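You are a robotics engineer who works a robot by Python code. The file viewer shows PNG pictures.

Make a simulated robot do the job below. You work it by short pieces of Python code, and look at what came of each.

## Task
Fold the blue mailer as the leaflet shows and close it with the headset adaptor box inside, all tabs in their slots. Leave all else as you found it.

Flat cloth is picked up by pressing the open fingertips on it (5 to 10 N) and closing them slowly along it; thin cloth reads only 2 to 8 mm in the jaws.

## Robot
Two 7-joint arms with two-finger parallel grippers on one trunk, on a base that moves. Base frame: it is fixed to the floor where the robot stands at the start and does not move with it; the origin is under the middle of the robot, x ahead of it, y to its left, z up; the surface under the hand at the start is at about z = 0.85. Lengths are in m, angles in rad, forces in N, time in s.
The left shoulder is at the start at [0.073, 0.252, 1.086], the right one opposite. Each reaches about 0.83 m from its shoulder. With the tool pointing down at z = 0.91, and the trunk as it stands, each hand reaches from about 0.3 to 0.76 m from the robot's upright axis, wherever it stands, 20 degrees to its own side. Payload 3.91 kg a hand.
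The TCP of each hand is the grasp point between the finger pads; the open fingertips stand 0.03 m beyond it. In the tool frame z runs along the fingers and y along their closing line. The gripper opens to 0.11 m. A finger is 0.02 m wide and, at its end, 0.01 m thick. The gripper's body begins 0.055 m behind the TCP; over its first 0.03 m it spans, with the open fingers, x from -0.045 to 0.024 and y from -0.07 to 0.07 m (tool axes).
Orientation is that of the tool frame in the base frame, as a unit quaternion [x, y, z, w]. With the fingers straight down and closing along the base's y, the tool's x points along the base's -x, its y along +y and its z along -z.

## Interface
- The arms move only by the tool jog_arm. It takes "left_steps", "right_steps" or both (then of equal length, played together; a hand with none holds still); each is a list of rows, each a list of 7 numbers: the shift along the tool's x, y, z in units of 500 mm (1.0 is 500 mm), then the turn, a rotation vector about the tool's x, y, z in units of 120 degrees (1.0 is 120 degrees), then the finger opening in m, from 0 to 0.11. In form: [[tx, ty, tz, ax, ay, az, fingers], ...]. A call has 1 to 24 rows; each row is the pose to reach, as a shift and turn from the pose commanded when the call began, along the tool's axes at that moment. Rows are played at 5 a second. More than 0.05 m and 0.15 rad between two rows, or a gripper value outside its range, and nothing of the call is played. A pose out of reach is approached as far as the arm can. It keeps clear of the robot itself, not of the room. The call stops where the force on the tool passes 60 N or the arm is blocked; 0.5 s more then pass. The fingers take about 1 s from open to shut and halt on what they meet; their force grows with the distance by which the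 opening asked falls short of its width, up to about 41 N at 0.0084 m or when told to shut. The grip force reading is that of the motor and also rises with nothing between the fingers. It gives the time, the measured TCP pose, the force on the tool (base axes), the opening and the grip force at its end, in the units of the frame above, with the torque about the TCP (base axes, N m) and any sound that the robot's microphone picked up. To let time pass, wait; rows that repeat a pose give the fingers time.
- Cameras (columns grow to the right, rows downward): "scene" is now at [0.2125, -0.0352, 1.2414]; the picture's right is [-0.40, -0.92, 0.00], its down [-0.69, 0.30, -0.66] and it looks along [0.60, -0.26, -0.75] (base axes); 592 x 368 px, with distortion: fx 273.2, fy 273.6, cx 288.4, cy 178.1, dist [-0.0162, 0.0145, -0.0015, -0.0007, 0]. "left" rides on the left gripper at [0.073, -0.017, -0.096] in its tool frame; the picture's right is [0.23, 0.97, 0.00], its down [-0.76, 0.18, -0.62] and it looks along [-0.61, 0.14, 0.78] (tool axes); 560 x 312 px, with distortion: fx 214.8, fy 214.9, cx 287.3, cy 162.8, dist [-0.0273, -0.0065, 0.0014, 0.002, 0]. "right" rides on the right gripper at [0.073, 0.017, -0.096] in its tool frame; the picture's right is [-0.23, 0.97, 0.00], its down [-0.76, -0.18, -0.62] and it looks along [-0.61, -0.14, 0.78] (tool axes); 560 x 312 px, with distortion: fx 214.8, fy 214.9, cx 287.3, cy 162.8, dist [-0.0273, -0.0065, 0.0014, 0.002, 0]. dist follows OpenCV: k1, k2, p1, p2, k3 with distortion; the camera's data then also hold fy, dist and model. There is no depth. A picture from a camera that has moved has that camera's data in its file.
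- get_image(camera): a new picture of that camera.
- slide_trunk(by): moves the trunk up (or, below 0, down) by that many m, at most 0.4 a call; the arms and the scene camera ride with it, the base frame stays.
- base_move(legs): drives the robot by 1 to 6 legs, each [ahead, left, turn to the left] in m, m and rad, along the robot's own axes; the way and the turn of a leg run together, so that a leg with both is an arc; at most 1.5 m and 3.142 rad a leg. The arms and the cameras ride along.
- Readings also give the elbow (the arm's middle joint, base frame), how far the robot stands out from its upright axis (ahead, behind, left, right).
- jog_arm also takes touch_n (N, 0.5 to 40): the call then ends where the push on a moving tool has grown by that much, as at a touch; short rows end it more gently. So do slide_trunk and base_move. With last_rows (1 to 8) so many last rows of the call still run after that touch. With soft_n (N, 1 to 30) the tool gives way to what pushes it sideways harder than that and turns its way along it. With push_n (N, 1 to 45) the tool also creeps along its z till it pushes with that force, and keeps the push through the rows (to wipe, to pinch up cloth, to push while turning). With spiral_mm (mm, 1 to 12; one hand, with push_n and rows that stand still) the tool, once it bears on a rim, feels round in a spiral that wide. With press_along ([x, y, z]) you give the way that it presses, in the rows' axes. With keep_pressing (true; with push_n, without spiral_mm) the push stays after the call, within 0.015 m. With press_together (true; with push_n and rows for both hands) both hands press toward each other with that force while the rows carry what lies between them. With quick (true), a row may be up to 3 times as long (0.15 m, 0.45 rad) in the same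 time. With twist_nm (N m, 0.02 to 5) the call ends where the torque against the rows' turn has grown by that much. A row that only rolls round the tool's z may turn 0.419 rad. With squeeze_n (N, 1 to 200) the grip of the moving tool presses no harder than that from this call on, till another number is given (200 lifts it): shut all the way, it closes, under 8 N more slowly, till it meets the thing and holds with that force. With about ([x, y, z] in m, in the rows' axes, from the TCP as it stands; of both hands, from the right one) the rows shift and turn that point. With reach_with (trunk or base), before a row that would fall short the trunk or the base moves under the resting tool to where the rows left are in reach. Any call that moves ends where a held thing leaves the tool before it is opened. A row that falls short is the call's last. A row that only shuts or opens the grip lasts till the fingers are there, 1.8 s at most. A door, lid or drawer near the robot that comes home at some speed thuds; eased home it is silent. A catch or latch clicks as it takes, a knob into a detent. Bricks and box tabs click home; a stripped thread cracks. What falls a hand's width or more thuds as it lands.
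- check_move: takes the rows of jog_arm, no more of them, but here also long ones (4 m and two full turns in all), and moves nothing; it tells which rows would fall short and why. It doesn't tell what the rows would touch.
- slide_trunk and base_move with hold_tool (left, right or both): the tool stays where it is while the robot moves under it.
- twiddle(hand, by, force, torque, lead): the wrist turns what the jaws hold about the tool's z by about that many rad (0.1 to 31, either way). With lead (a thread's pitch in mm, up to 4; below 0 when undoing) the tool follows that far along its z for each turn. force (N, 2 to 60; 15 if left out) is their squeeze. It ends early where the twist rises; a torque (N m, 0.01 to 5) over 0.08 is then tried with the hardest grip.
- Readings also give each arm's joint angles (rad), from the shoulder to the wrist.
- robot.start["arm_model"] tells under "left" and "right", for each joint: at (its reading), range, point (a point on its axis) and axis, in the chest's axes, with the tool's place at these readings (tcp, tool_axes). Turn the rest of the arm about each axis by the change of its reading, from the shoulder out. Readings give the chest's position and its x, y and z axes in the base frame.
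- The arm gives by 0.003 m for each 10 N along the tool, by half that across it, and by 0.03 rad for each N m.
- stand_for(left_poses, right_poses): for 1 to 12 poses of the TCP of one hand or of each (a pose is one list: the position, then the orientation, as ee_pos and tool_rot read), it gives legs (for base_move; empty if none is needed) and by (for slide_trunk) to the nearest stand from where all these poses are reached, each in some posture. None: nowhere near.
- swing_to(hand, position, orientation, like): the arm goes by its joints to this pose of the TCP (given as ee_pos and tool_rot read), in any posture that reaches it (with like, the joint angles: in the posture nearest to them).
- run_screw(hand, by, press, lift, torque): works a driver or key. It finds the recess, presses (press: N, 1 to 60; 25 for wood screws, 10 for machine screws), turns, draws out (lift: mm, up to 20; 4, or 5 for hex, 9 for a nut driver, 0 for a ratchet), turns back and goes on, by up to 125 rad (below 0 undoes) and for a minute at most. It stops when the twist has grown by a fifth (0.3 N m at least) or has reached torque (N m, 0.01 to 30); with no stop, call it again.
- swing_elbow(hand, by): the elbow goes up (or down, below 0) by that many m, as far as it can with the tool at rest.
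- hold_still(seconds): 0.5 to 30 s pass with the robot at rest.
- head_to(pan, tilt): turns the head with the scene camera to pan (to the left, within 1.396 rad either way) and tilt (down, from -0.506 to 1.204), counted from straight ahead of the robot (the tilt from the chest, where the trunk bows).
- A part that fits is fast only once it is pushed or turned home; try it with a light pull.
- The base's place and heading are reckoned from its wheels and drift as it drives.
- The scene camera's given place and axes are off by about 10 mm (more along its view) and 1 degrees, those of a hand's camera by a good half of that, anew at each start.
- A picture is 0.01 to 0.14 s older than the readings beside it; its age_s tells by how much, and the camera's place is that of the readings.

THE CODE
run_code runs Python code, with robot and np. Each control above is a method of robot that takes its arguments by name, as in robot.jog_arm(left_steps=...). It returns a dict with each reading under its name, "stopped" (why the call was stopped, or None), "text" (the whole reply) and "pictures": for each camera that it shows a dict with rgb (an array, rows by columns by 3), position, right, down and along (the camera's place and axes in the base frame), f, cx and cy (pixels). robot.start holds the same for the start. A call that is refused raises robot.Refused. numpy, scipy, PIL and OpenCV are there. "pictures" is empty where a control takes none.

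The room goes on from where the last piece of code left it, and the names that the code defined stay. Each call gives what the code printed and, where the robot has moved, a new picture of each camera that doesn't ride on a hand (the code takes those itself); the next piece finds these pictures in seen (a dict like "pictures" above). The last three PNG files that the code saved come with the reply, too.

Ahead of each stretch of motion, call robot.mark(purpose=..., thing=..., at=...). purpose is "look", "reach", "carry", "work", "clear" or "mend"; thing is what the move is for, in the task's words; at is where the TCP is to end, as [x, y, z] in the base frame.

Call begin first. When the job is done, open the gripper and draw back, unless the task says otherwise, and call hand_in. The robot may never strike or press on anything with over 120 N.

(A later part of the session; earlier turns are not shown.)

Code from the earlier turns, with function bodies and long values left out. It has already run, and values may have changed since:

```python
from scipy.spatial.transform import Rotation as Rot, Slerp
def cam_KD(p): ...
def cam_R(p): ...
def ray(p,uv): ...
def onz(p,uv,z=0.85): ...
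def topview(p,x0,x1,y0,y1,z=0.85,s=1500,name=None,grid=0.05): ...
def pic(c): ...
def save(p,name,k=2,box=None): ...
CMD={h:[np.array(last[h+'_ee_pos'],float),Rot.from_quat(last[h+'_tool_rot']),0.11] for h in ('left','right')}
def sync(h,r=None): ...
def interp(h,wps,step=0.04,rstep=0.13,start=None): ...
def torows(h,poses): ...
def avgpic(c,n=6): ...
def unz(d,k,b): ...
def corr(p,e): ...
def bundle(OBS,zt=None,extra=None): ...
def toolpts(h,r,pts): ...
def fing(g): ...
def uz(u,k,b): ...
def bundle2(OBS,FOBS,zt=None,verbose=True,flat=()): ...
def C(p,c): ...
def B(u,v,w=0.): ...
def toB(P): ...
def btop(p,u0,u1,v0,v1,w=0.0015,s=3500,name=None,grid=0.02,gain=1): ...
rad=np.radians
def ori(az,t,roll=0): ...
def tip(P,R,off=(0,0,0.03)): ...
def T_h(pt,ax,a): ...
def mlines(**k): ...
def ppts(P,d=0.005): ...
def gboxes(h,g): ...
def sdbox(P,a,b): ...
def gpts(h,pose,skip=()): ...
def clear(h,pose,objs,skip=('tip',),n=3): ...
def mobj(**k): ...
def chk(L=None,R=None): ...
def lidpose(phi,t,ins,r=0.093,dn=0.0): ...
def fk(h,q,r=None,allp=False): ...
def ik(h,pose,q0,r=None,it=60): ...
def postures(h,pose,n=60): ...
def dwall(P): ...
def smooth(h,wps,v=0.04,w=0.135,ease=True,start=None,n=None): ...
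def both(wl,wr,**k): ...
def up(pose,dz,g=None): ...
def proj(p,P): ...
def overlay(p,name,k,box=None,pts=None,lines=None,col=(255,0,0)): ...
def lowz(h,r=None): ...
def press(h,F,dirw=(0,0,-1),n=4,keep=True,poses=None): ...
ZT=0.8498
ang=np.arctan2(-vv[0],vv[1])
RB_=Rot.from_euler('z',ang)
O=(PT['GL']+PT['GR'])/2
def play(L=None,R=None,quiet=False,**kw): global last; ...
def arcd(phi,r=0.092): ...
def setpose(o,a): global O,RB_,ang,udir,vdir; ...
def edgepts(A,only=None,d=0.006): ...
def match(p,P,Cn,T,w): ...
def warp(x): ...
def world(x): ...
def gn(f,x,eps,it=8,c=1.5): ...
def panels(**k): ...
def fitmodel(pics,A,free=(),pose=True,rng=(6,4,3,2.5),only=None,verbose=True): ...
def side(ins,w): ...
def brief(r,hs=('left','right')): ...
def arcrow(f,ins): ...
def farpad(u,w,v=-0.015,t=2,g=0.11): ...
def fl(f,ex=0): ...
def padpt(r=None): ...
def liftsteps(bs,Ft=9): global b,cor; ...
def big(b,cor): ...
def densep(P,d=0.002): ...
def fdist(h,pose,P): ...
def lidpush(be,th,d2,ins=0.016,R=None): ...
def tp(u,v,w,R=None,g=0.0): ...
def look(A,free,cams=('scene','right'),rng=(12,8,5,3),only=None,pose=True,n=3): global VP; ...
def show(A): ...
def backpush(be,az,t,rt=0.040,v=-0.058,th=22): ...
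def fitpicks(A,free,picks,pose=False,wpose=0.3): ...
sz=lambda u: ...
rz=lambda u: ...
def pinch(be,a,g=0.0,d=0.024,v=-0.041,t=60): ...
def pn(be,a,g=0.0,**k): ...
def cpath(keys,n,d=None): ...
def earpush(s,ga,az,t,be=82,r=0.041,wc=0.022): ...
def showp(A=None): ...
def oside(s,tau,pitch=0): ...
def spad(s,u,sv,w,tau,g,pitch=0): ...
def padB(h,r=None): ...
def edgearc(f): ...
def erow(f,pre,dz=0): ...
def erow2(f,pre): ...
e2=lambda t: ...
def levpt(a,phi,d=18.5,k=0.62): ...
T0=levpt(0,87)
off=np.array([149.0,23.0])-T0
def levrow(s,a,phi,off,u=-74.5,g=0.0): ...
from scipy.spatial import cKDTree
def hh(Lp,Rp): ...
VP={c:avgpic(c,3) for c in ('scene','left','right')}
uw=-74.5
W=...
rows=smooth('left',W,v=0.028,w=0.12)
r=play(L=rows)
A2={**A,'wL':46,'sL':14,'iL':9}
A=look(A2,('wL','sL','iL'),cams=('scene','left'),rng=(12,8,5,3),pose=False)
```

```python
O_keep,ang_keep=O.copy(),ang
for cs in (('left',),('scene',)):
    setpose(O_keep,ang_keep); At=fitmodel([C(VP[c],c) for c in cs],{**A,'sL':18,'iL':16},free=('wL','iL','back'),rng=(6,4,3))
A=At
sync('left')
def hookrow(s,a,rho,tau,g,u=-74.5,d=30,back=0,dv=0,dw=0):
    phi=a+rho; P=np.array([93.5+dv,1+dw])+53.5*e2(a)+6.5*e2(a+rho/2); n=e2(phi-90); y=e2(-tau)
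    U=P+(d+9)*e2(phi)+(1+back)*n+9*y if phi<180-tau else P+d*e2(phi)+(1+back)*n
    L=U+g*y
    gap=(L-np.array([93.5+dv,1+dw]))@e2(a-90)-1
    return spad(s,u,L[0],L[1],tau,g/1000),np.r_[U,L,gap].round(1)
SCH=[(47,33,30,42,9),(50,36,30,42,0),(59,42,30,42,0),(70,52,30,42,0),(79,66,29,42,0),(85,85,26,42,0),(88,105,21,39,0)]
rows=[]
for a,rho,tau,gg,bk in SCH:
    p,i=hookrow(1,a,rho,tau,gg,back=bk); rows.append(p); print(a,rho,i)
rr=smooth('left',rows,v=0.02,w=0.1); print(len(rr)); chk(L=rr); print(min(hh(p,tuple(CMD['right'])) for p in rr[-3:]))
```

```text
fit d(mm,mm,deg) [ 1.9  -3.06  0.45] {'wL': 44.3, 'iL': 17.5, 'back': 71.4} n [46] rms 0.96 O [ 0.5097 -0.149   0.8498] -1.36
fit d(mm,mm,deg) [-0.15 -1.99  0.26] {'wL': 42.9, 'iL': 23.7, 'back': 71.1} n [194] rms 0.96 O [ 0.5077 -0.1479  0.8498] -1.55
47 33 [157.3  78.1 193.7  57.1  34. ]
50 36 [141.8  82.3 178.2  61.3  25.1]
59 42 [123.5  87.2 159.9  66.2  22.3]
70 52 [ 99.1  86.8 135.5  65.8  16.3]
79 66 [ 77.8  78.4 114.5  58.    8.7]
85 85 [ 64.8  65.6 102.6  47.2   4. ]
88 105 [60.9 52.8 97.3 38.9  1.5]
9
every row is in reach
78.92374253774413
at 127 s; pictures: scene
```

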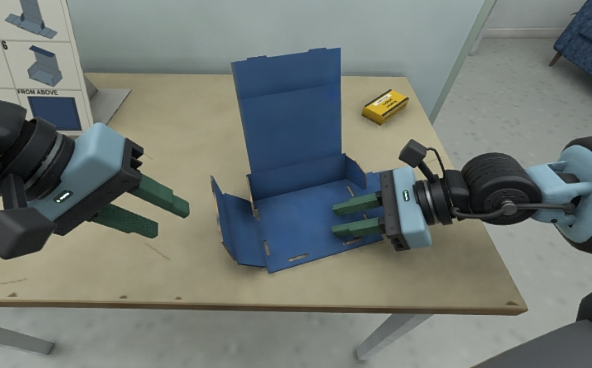

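```python
setpose(np.array([0.5083,-0.1483,ZT]),rad(-1.5))
SCH[0]=(44,37,30,42,9); SCH[1]=(49,38,30,42,0)
rows=[hookrow(1,a,rho,tau,gg,back=bk)[0] for a,rho,tau,gg,bk in SCH]
rr=smooth('left',rows,v=0.016,w=0.1); print(len(rr))
robot.mark(purpose='work',thing='blue mailer: left inner wall',at=rr[-1][0].tolist())
r=play(L=rr); brief(r,('right',)); print(padB('left'))
A2={**A,'wL':88,'sL':52,'iL':53}
VP={c:avgpic(c,3) for c in ('scene','left','right')}; show(A2); save(VP['left'],'c.png',3)
```

```text
11
left tipB [-74.1  77.1  48.2] F [-0.2, 1.5, 8.8] mean None T [-0.21, 0.03, 0.02] open 0.0395 gf 0.6 err [ 0.3 -1.8  2.3] 0.5
{'time_s': 129.8}
right tipB [-86.6 -29.6  11.8] F [-0.7, -0.4, 23.6] mean None T [0.49, -0.03, -0.03] open 0.0299 gf 0.0 err [-0.1  0.4 -0.3] 0.2
{'time_s': 129.8}
[-74.03812964  95.50031691  40.95645911]
at 130 s; pictures: scene, a.png, b.png, c.png
```

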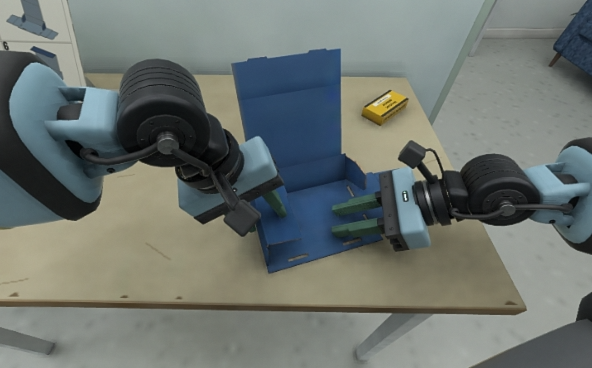

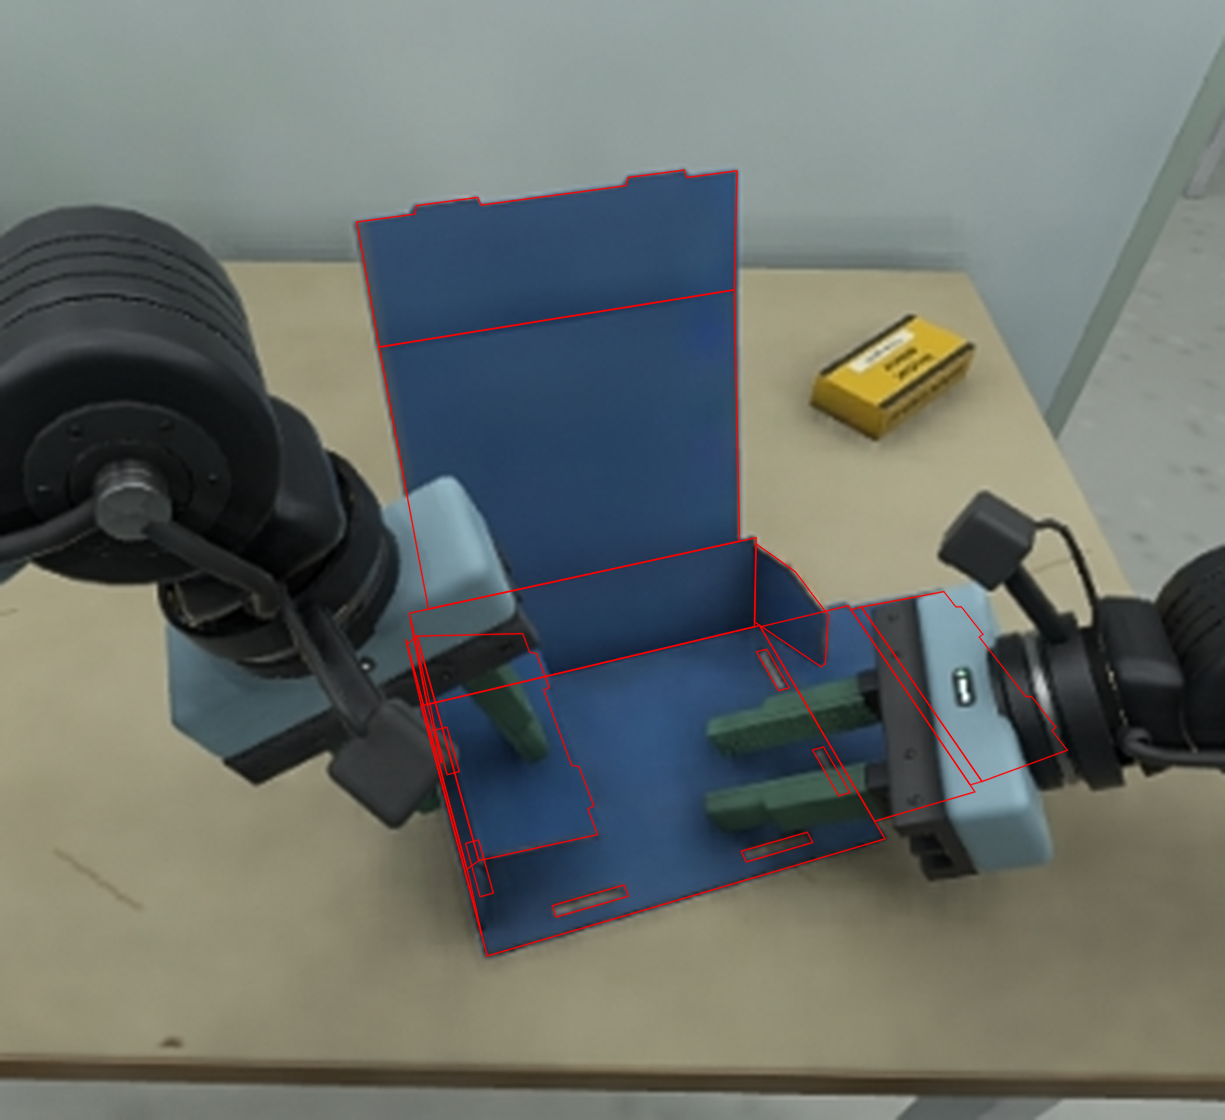

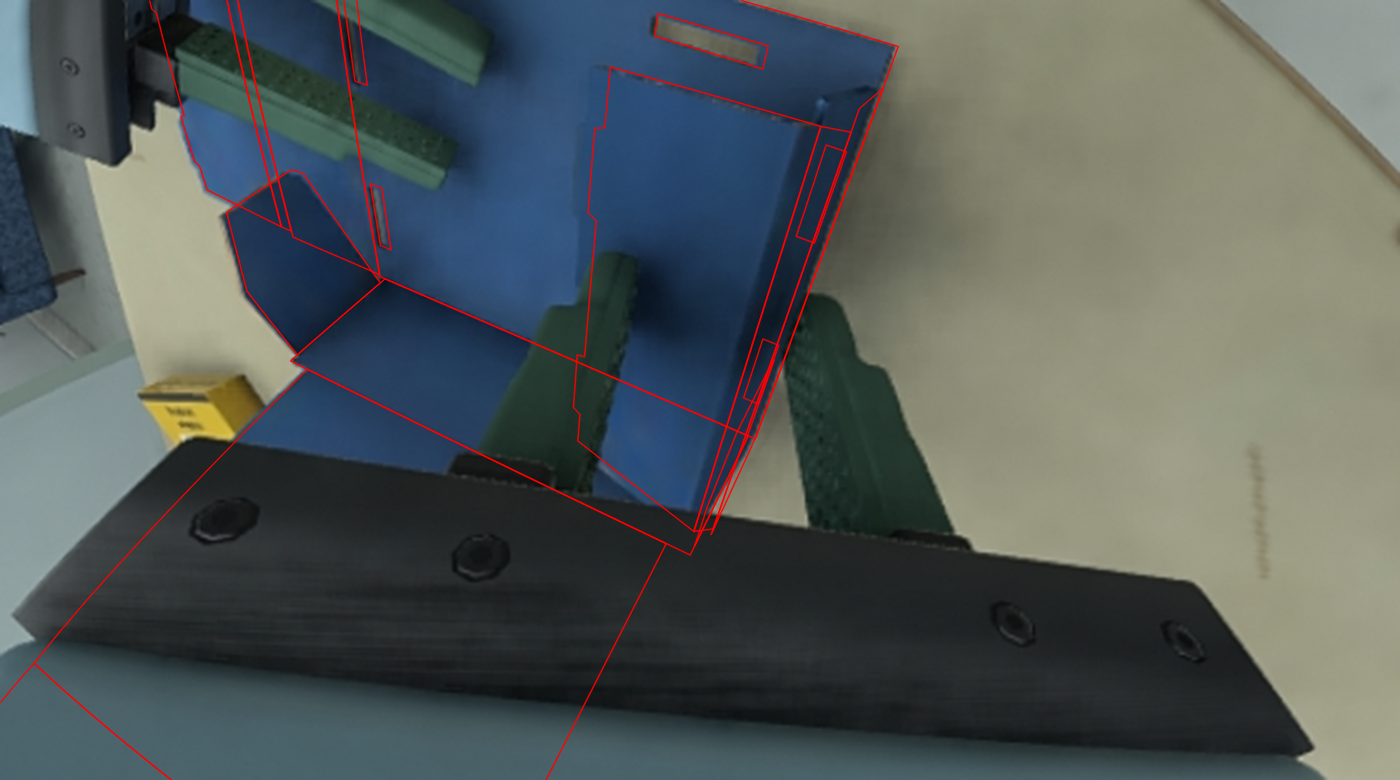

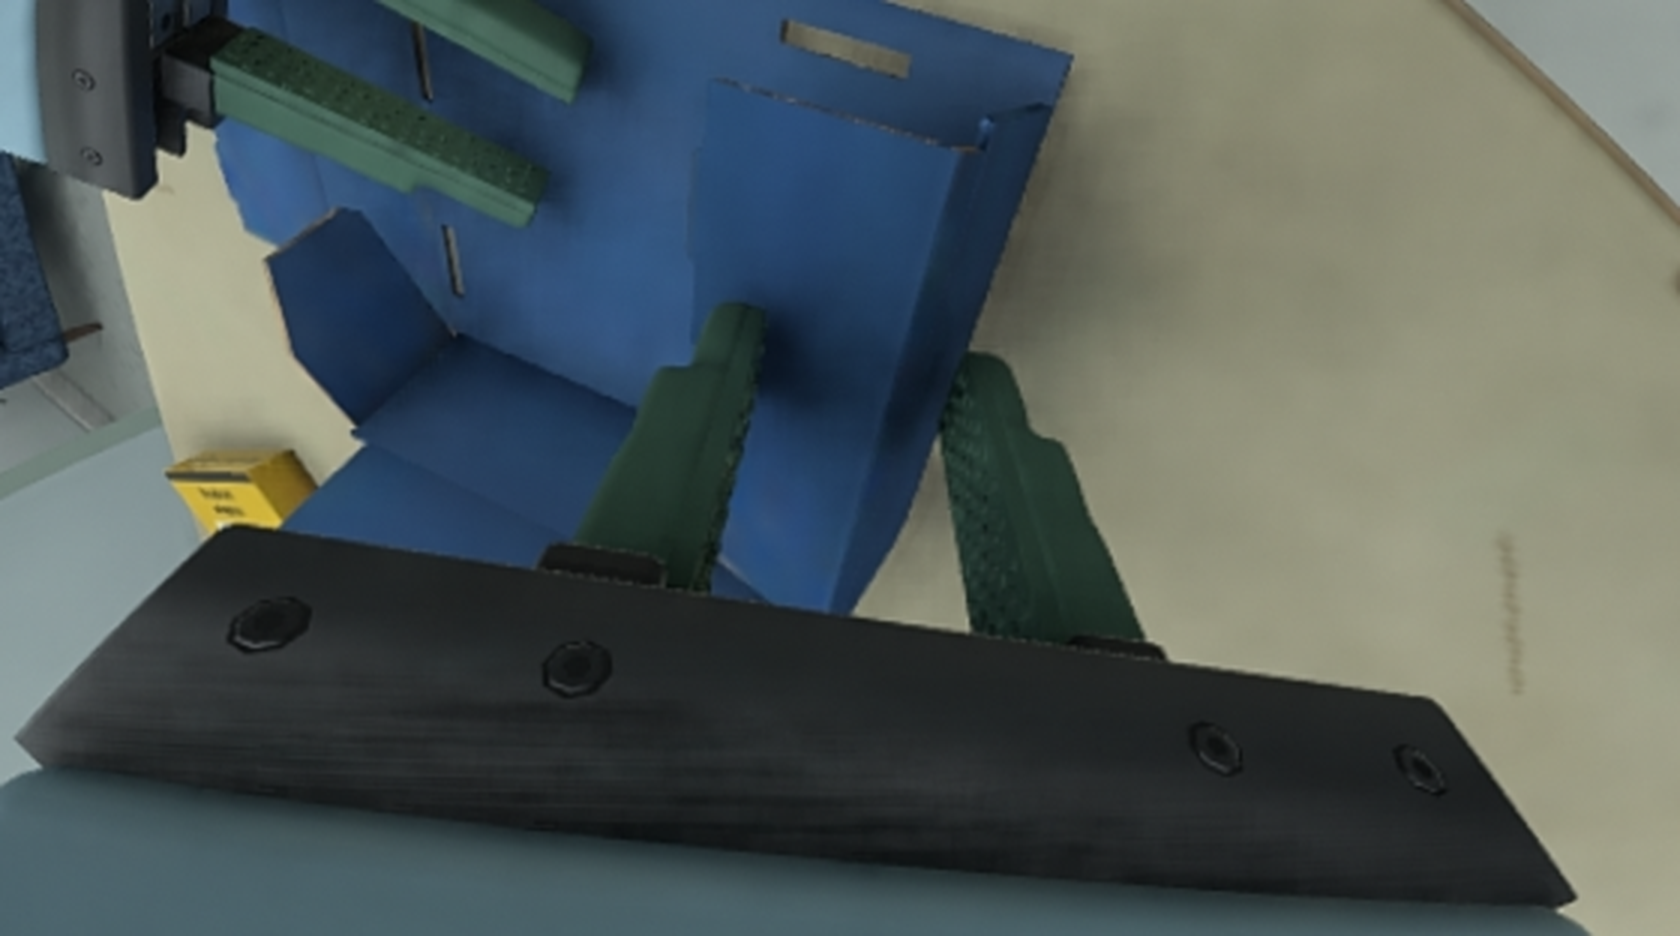

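```python
p=avgpic('right',6)
im=np.clip((p['rgb'].astype(float)/255)**0.6*300,0,255).astype(np.uint8)
save(im,'a.png',5,(120,0,400,130))
At=fitmodel([C(VP[c],c) for c in ('scene','left')],{**A,'wL':93,'sL':45,'iL':50},free=('wL','sL','iL','back'),rng=(6,4,3),pose=False)
overlay(C(VP['left'],'left'),'b.png',2.5,lines=mlines(**At))
p=avgpic('scene',6); im=np.clip((p['rgb'].astype(float)/255)**0.6*300,0,255).astype(np.uint8); save(im,'c.png',8,(230,150,380,285))
```

```text
fit d(mm,mm,deg) [0. 0. 0.] {'wL': 90.5, 'sL': 45.0, 'iL': 50.0, 'back': 71.4} n [131, 82] rms 1.03 O [ 0.5083 -0.1483  0.8498] -1.5
at 130 s; pictures: a.png, b.png, c.png
```

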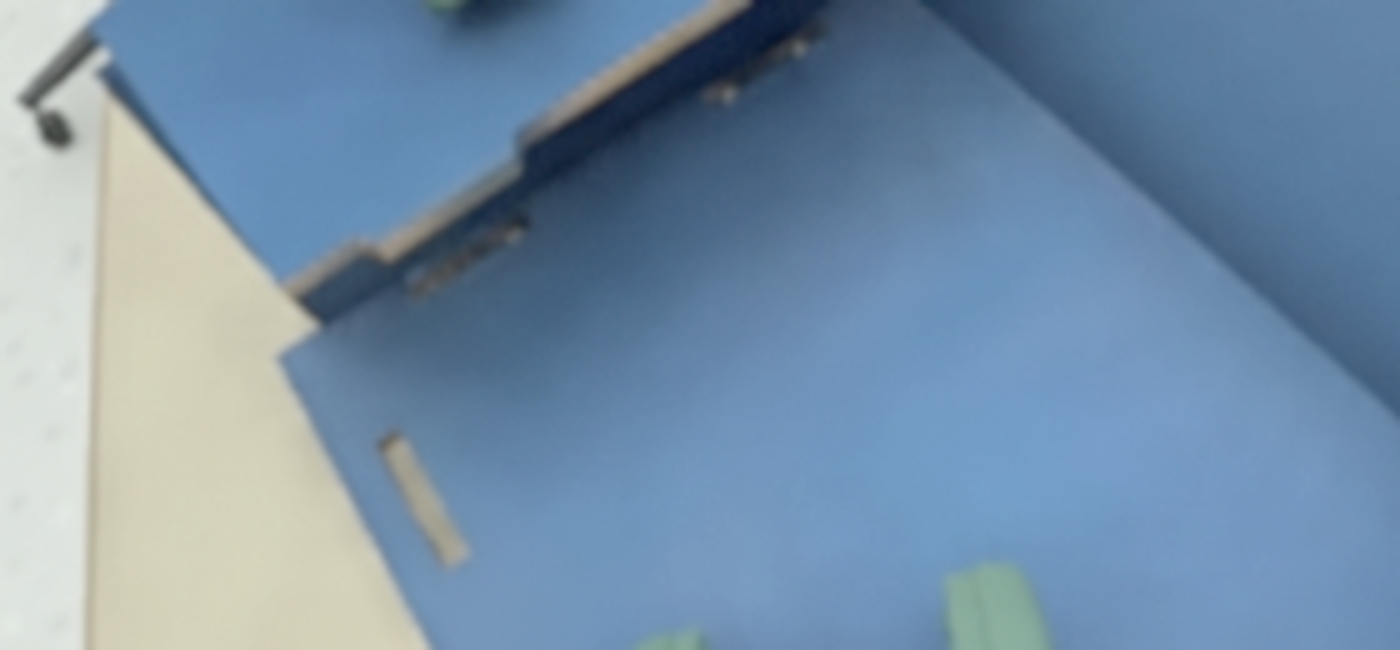

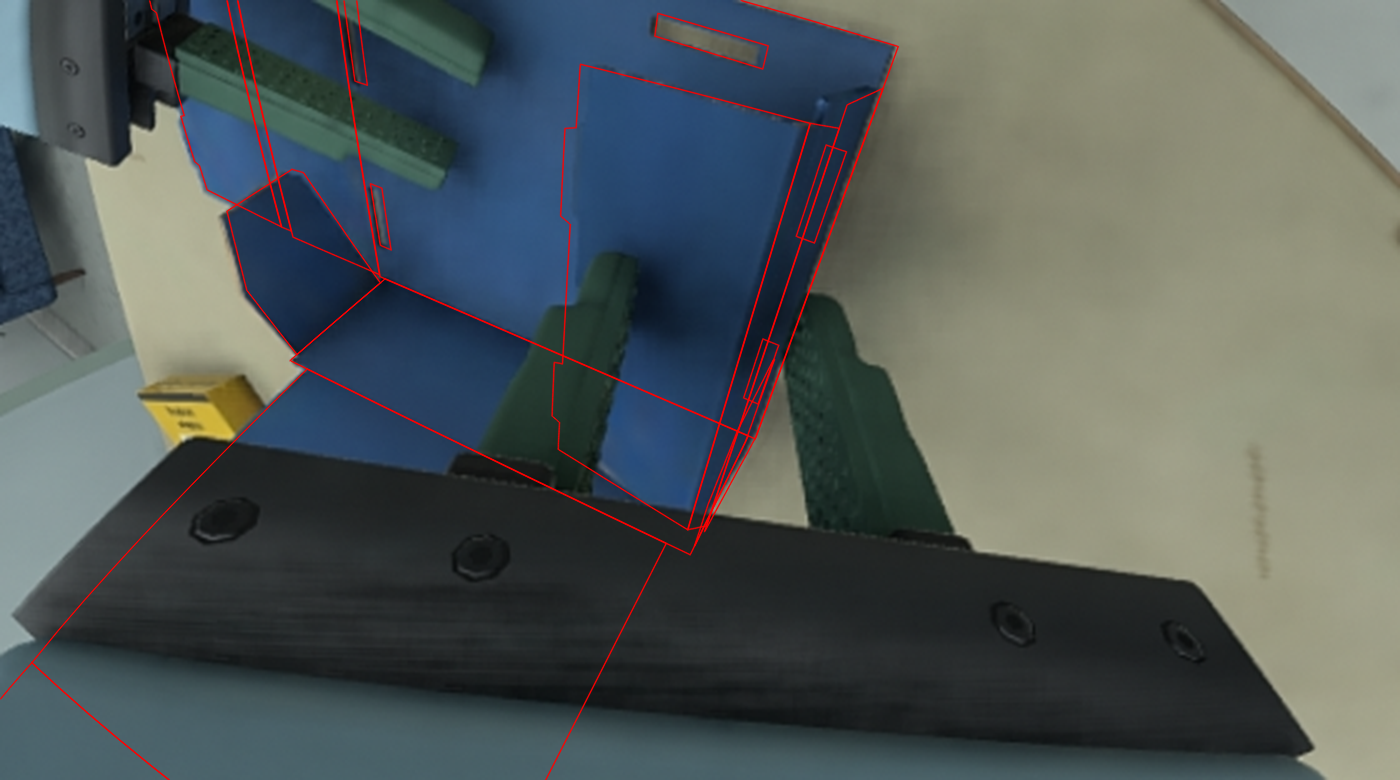

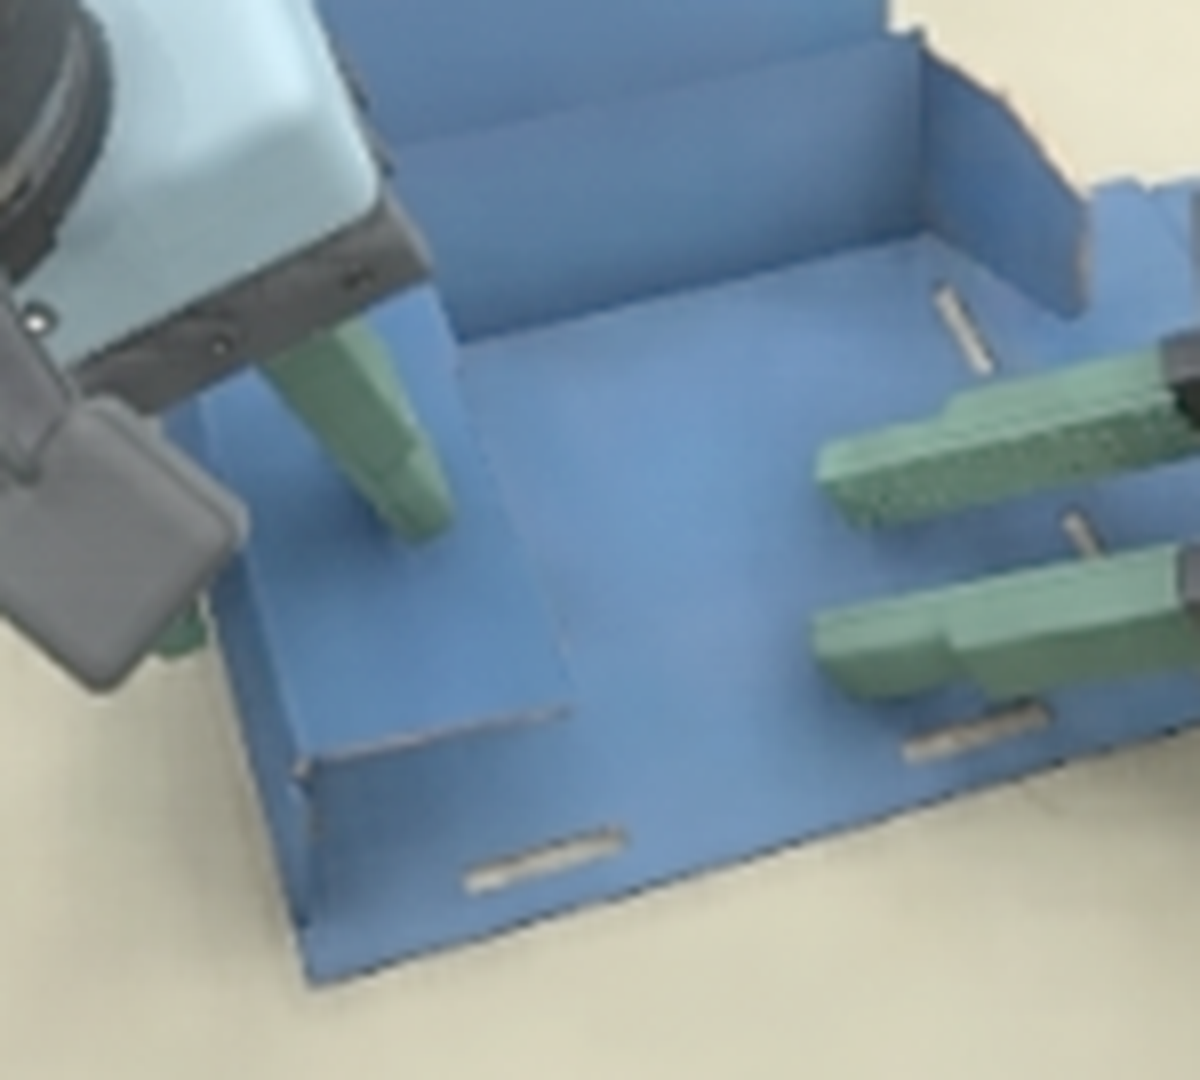

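```python
def ray(p,uv):
    K=np.array([[p['f'],0,p['cx']],[0,p.get('fy',p['f']),p['cy']],[0,0,1.]])
    import cv2
    x=cv2.undistortPoints(np.array([[uv]],float),K,np.array(p['dist'],float))[0,0]
    d=x[0]*np.array(p['right'])+x[1]*np.array(p['down'])+np.array(p['along']); return np.array(p['position'],float),d/np.linalg.norm(d)
def tri(obs):
    M=np.zeros((3,3)); b=np.zeros(3); R_=[ray(p,uv) for p,uv in obs]
    for o,d in R_: Pm=np.eye(3)-np.outer(d,d); M+=Pm; b+=Pm@o
    X=np.linalg.solve(M,b); return (toB(X)*1000).round(1),[round(np.linalg.norm(np.cross(X-o,d))*1000,1) for o,d in R_]
def onplane(p,uv,ax,val):
    o,d=ray(p,uv); ob=toB(o)*1000; db=RB_.inv().apply(d); return (ob+db*(val-ob[ax])/db[ax]).round(1)
S,L_,R_=[C(VP[c],c) for c in ('scene','left','right')]
px=lambda x,y,k,ox=0,oy=0:(ox+x/k-0.5,oy+y/k-0.5)
for nm,a,b,u in (('root',px(305,765,8,230,150),px(980,150,3),-122.5),('walltop',px(308,835,8,230,150),px(988,120,3),-126.5),('free',px(570,712,8,230,150),px(710,80,3),-119.3),('floorcorner',px(312,985,8,230,150),px(1073,57,3),-136)):
    print(nm,tri([(S,a),(L_,b)]),onplane(S,a,0,u),onplane(L_,b,0,u))
print('right cam: wall top',onplane(R_,px(100,70,5,120,0),0,-126.5),'root',onplane(R_,px(95,38,5,120,0),0,-122.5),'free',onplane(R_,px(285,290,5,120,0),0,-119.3),'wall bottom',onplane(R_,px(322,322,5,120,0),0,-126.5))
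p=avgpic('left',6); im=np.clip((p['rgb'].astype(float)/255)**0.6*300,0,255).astype(np.uint8); save(im,'a.png',10,(270,10,380,110))
```

```text
root (array([-122.2,   89. ,   57.7]), [np.float64(0.4), np.float64(0.4)]) [-122.5   88.6   58.4] [-122.5   89.6   58.6]
walltop (array([-124.9,   88. ,   39.4]), [np.float64(2.0), np.float64(2.0)]) [-126.5   90.    41.2] [-126.5   89.3   58. ]
free (array([-120.2,   40.1,   50.5]), [np.float64(1.9), np.float64(1.9)]) [-119.3   40.3   45.3] [-119.3   40.1   53.1]
floorcorner (array([-135.6,   93.2,    0.6]), [np.float64(0.6), np.float64(0.6)]) [-136.    93.8    1.3] [-136.    94.5   21. ]
right cam: wall top [-126.5   97.    54.6] root [-122.5   84.6   63.3] free [-119.3   41.9   48.6] wall bottom [-1.265e+02  1.014e+02  1.000e-01]
at 130 s; pictures: a.png
```

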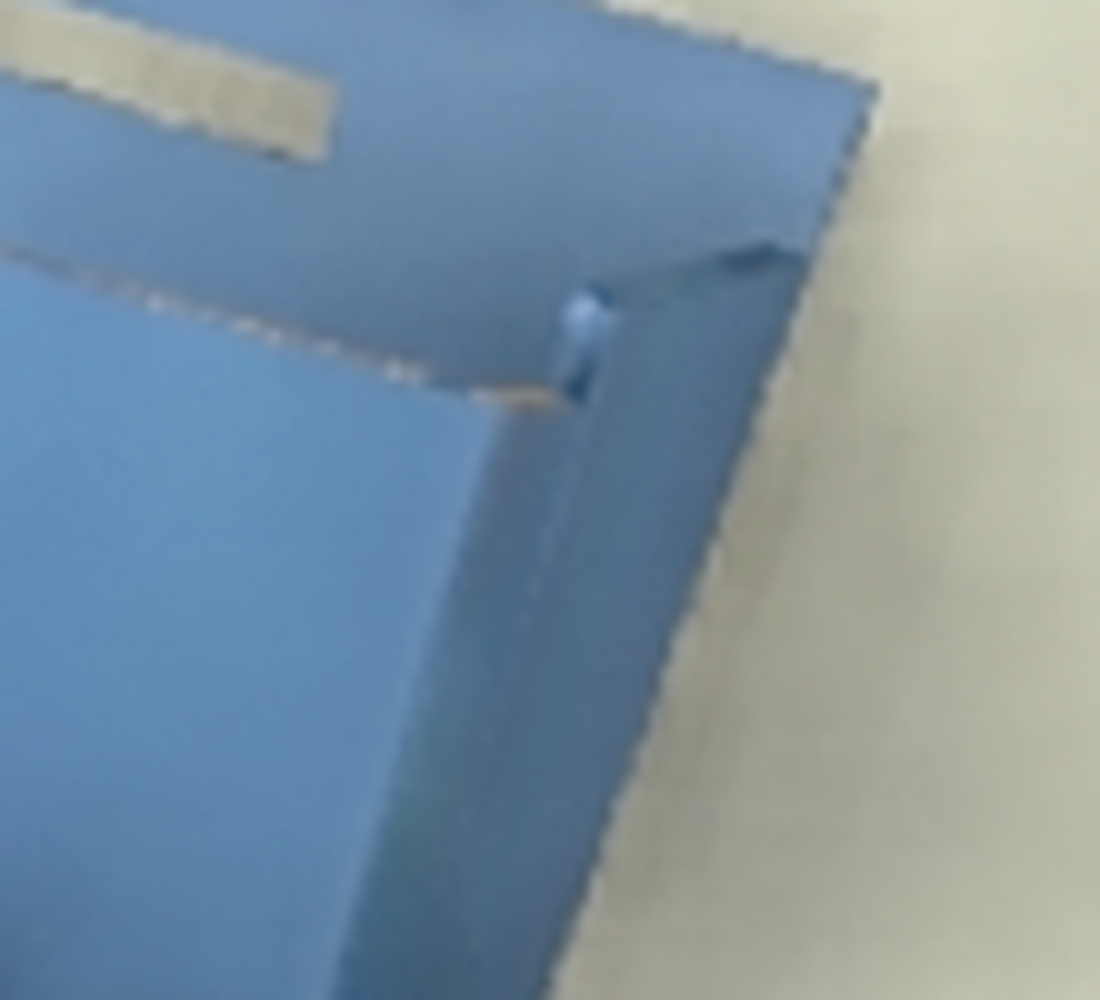

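```python
import cv2
ray1=ray
def ray(p,uv):
    K,D=cam_KD(p); x=cv2.undistortPoints(np.atleast_2d(np.array(uv,float)).reshape(-1,1,2),K,D).reshape(-1,2)
    return np.c_[x,np.ones(len(x))]@cam_R(p)
def tri(obs):
    M=np.zeros((3,3)); b=np.zeros(3); RR=[ray1(p,uv) for p,uv in obs]
    for o,d in RR: Pm=np.eye(3)-np.outer(d,d); M+=Pm; b+=Pm@o
    X=np.linalg.solve(M,b); return (toB(X)*1000).round(1),[round(float(np.linalg.norm(np.cross(X-o,d))*1000),1) for o,d in RR]
def onplane(p,uv,ax,val):
    o,d=ray1(p,uv); ob=toB(o)*1000; db=RB_.inv().apply(d); return (ob+db*(val-ob[ax])/db[ax]).round(1)
SCH2=[(89,114,18,39),(89,123,15,36),(90,131,12,32.5),(90,139,9,29),(90,146,6.5,25.5),(90,153,4,22),(90,160,2,18.5),(90,166,1,15)]
rows=[]
for a,rho,tau,gg in SCH2:
    p,i=hookrow(1,a,rho,tau,gg,dv=0.5,dw=-1); rows.append(p); print(a,rho,i)
robot.mark(purpose='work',thing='blue mailer: left inner wall',at=rows[-1][0].tolist())
r=play(L=rows); brief(r,('right',)); print(padB('left'))
A2={**A,'wL':90,'sL':83,'iL':83}
VP={c:avgpic(c,3) for c in ('scene','left','right')}; show(A2); save(VP['left'],'b.png',3)
def bright(p): return np.clip((p['rgb'].astype(float)/255)**0.6*300,0,255).astype(np.uint8)
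save(bright(VP['right']),'c.png',5,(120,0,400,130))
```

```text
89 114 [61.5 46.3 98.6 34.3  3. ]
89 123 [63.3 41.6 98.1 32.3  2.5]
90 131 [64.8 37.3 96.6 30.5  1.6]
90 139 [67.5 33.8 96.1 29.3  1.1]
90 146 [70.2 31.1 95.5 28.2  0.5]
90 153 [73.2 28.7 95.1 27.2  0.1]
90 160 [76.4 26.8 94.9 26.1 -0.1]
90 166 [79.3 25.4 94.3 25.2 -0.7]
left tipB [-74.5  77.8  49.7] F [0.0, -0.6, 55.4] mean None T [-1.35, 0.26, 0.01] open 0.0293 gf 40.9 err [-0.3 -7.2 24.3] 3.6
{'time_s': 131.6}
right tipB [-89.5 -29.3  12.4] F [0.7, -0.5, 23.5] mean None T [0.55, -0.03, -0.01] open 0.0299 gf 0.1 err [-3.   0.7  0.3] 0.3
{'time_s': 131.6}
[-74.43493506  92.37723749  48.52870988]
at 133 s; pictures: scene, a.png, b.png, c.png
```

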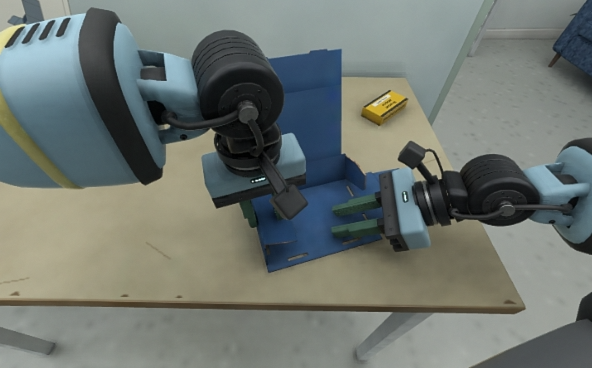

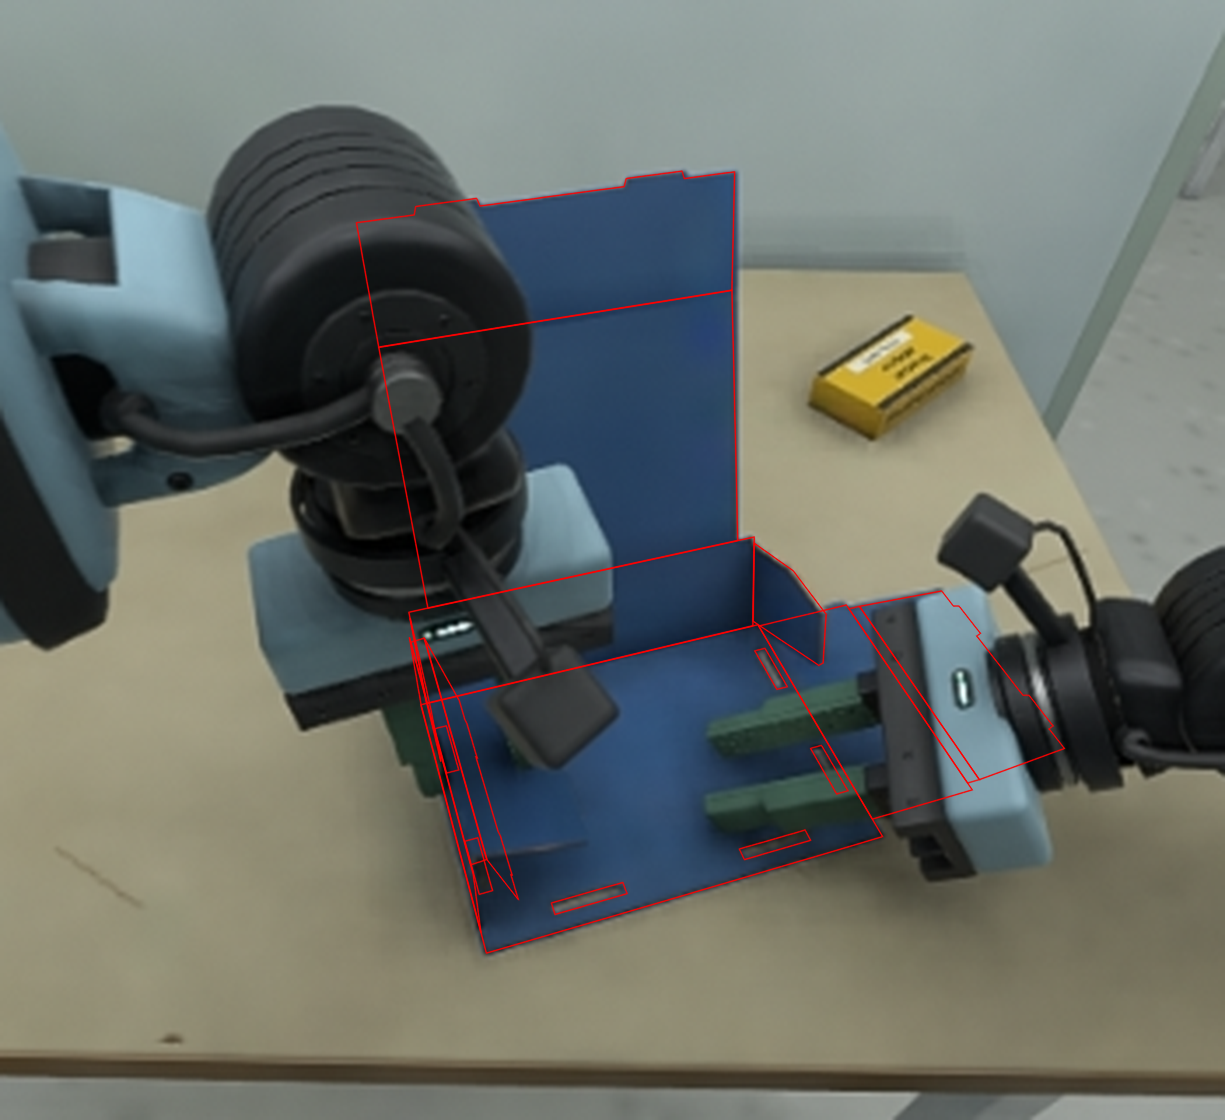

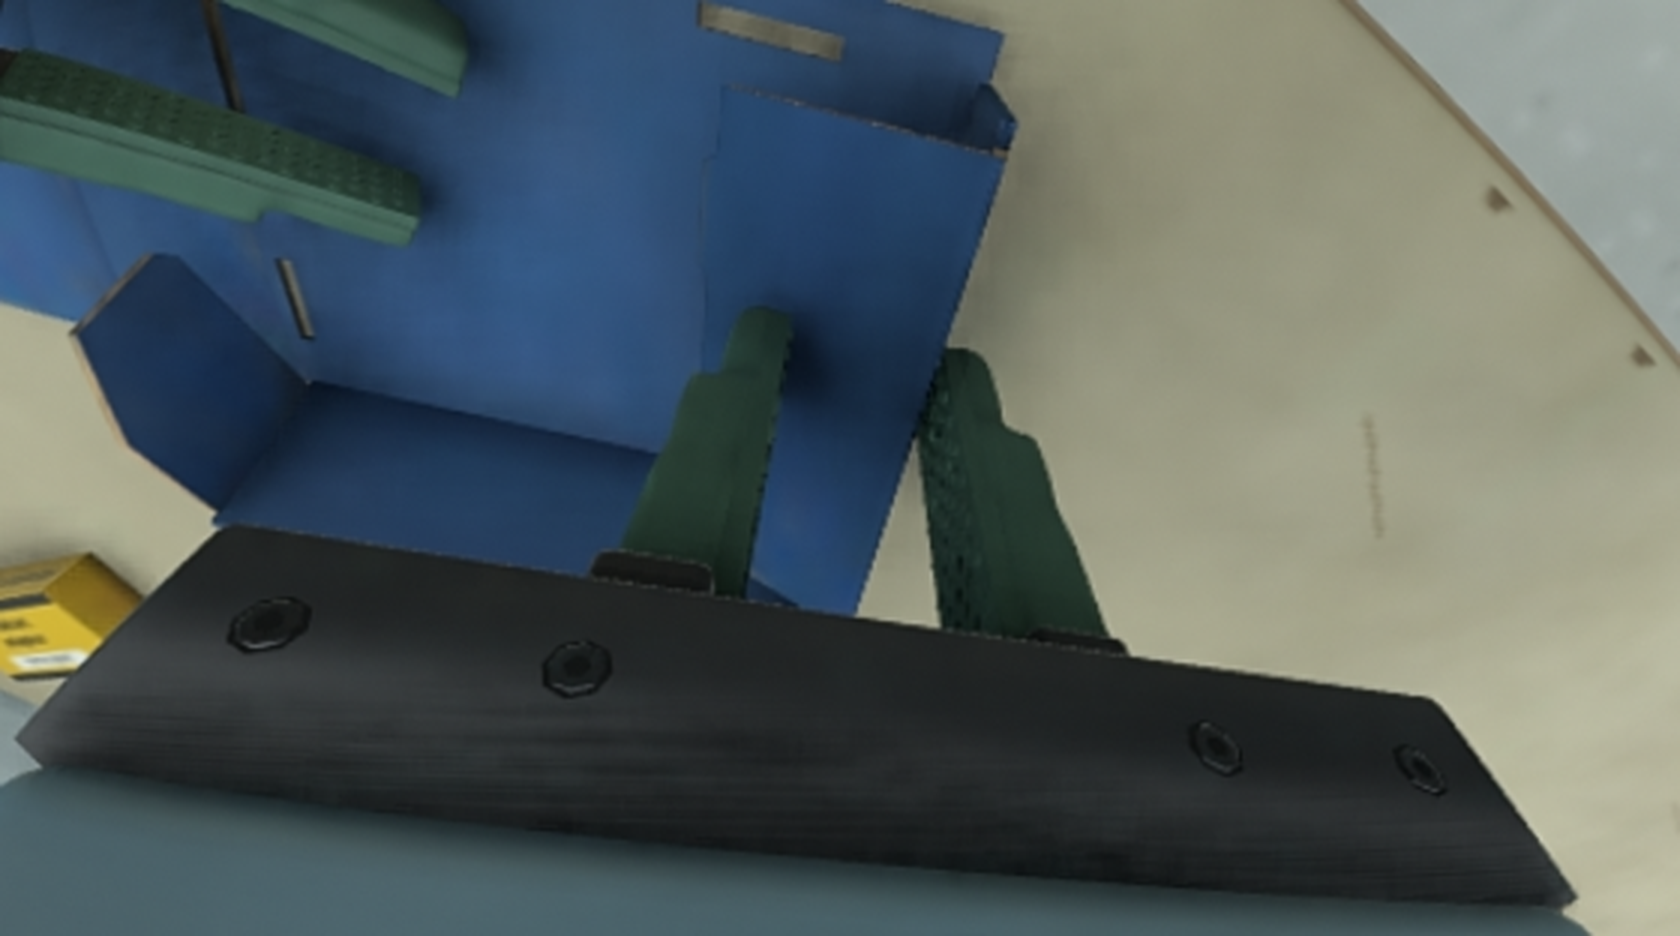

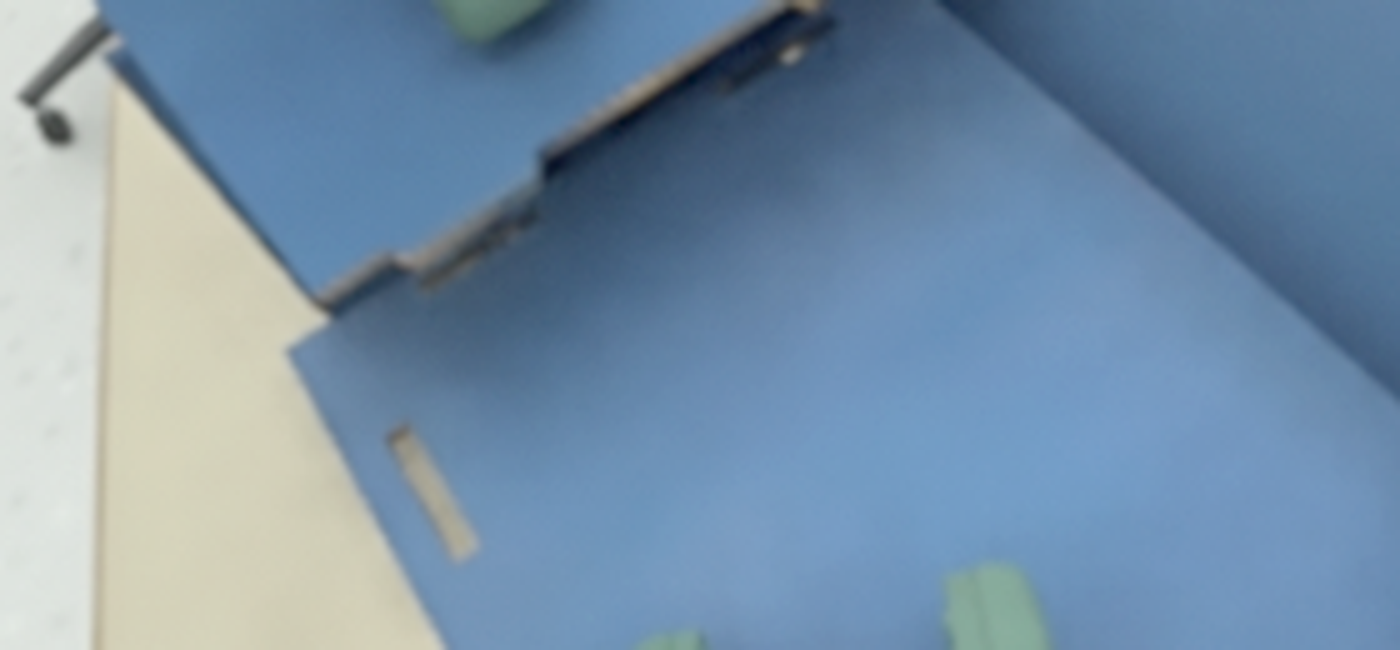

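```python
def upad(s,u,U,tau,g): 
    L=np.array(U,float)+g*e2(-tau); return spad(s,u,L[0],L[1],tau,g/1000)
Lb=[upad(1,uw,(65,38),6,31),upad(1,uw,(63.5,50),13,34),upad(1,uw,(63,57),19,37),upad(1,uw,(63,58.5),21,37)]
def earrow(s,b,g,v=92.5,x=18,l=43,p0=8,tau=4,b0=71,dx=0):
    u=-1+(x+dx)*np.cos(rad(b))-l*np.sin(rad(b)); w=1+(x+dx)*np.sin(rad(b))+l*np.cos(rad(b)); R=oside(s,tau,p0+b-b0)
    return (tip(B(u/1000,s*v/1000,w/1000),R),R,g)
sync('right'); R0=CMD['right'][1]; Rh=oside(-1,4,8)
from scipy.spatial.transform import Slerp
sl=Slerp([0,1],Rot.concatenate([R0,Rh]))
W=[tp(-89,-31,34,sl(0.03),0.03),tp(-85,-65,62,sl(0.3),0.03),tp(-65,-94,78,sl(0.65),0.03),tp(-42,-97,76,Rh,0.03)]
Rr=smooth('right',W,v=0.03,w=0.14); print(len(Rr))
chk(L=Lb+[Lb[-1]]*(len(Rr)-4),R=Rr)
ob=mobj(**{**A,'wL':92,'sL':50,'iL':50})
print([round(hh(Lb[-1],p)) for p in Rr]); print([clear('right',p,ob,skip=(),n=1)[0] for p in Rr])
for b in (71,80,89):
    p=earrow(-1,b,0.0); print(b,hh(upad(1,uw,(86,27),0,8.6),p),clear('right',p,mobj(**{**A,'back':b}),skip=('tip','fin'),n=3))
print([ (j['point']) for j in robot.start['arm_model']['left']['joints']] if 'joints' in robot.start['arm_model']['left'] else robot.start['arm_model']['left'])
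```

```text
17
every row is in reach
[78, 82, 90, 101, 107, 111, 113, 110, 109, 108, 107, 102, 94, 88, 82, 77, 75]
[(17, 'tip-', 'base'), (33, 'tip-', 'base'), (34, 'fin+', 'earR'), (33, 'fin+', 'earR'), (33, 'fin+', 'earR'), (36, 'tip+', 'earR'), (35, 'tip+', 'earR'), (34, 'tip+', 'earR'), (33, 'tip+', 'earR'), (33, 'tip+', 'earR'), (32, 'tip-', 'earR'), (29, 'tip-', 'earR'), (27, 'tip-', 'earR'), (26, 'tip-', 'earR'), (26, 'tip-', 'earR'), (26, 'tip-', 'earR'), (26, 'tip-', 'earR')]
71 44.97642738583405 [(45, 'body', 'lid'), (64, 'body', 'earR'), (71, 'body', 'flap')]
80 44.690654549236235 [(45, 'body', 'lid'), (64, 'body', 'earR'), (70, 'body', 'flap')]
89 45.05109448586728 [(45, 'body', 'lid'), (64, 'body', 'earR'), (70, 'body', 'flap')]
{'at': [2.34084, 0.17122, -1.18997, 1.83539, -1.22016, 1.90136, -1.3734], 'range': [[-1.15192, 2.96706], [-0.40143, 2.56563], [-2.56563, 2.56563], [0.03491, 2.51327], [-2.86234, 2.86234], [-2.00713, 2.00713], [-3.00197, 3.00197]], 'point': [[0.02, 0.182, 0.0], [0.02, 0.252, 0.0], [0.0906, 0.269, 0.0685], [0.251, 0.2812, 0.2396], [0.2384, 0.1878, 0.2806], [0.1705, -0.0059, 0.3191], [0.1986, -0.0059, 0.2718]], 'axis': [[0.0, -1.0, 0.0], [-0.6962, 0.0, 0.7178], [-0.7073, -0.1703, -0.686], [0.6918, -0.3663, -0.6223], [0.3252, 0.9275, -0.1845], [0.8431, -0.196, 0.5007], [-0.5106, 0.0, 0.8598]], 'slides': [False, False, False, False, False, False, False], 'tcp': [0.2675, -0.0059, 0.1557], 'tool_axes': [[-0.8598, -0.0001, -0.5106], [-0.0001, 1.0, -0.0001], [0.5106, 0.0, -0.8598]]}
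at 135 s; pictures: scene
```

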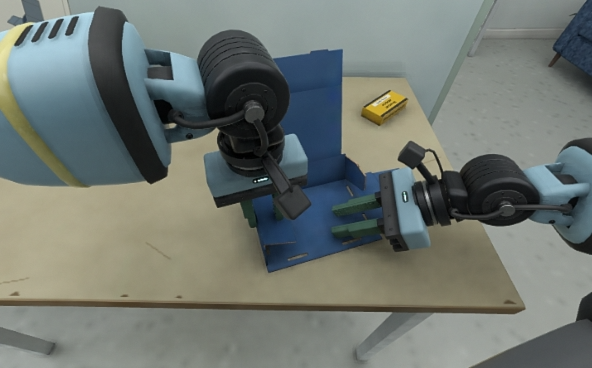

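```python
r=robot.hold_still(seconds=0.5); last=r; brief(r); print(padB('left'))
VP={c:avgpic(c,3) for c in ('scene','left','right')}
save(bright(VP['scene']),'a.png',8,(230,150,380,285)); save(bright(VP['left']),'b.png',3); save(bright(VP['right']),'c.png',5,(120,0,400,130))
```

```text
left tipB [-73.3  80.   47.2] F [-1.3, -1.1, 46.8] mean [-1.1, -2.32, 48.53] T [-0.16, 0.12, 0.13] open 0.0281 gf 37.7 err [ 0.9 -6.2 21.9] 1.4
right tipB [-89.6 -29.3  12.3] F [-0.5, 0.2, 23.4] mean [-0.14, 0.74, 22.74] T [0.49, -0.05, 0.0] open 0.0299 gf 0.1 err [0. 0. 0.] 0.3
{'time_s': 137.8}
[-73.29954481  94.00557088  46.69221791]
at 139 s; pictures: scene, a.png, b.png, c.png
```

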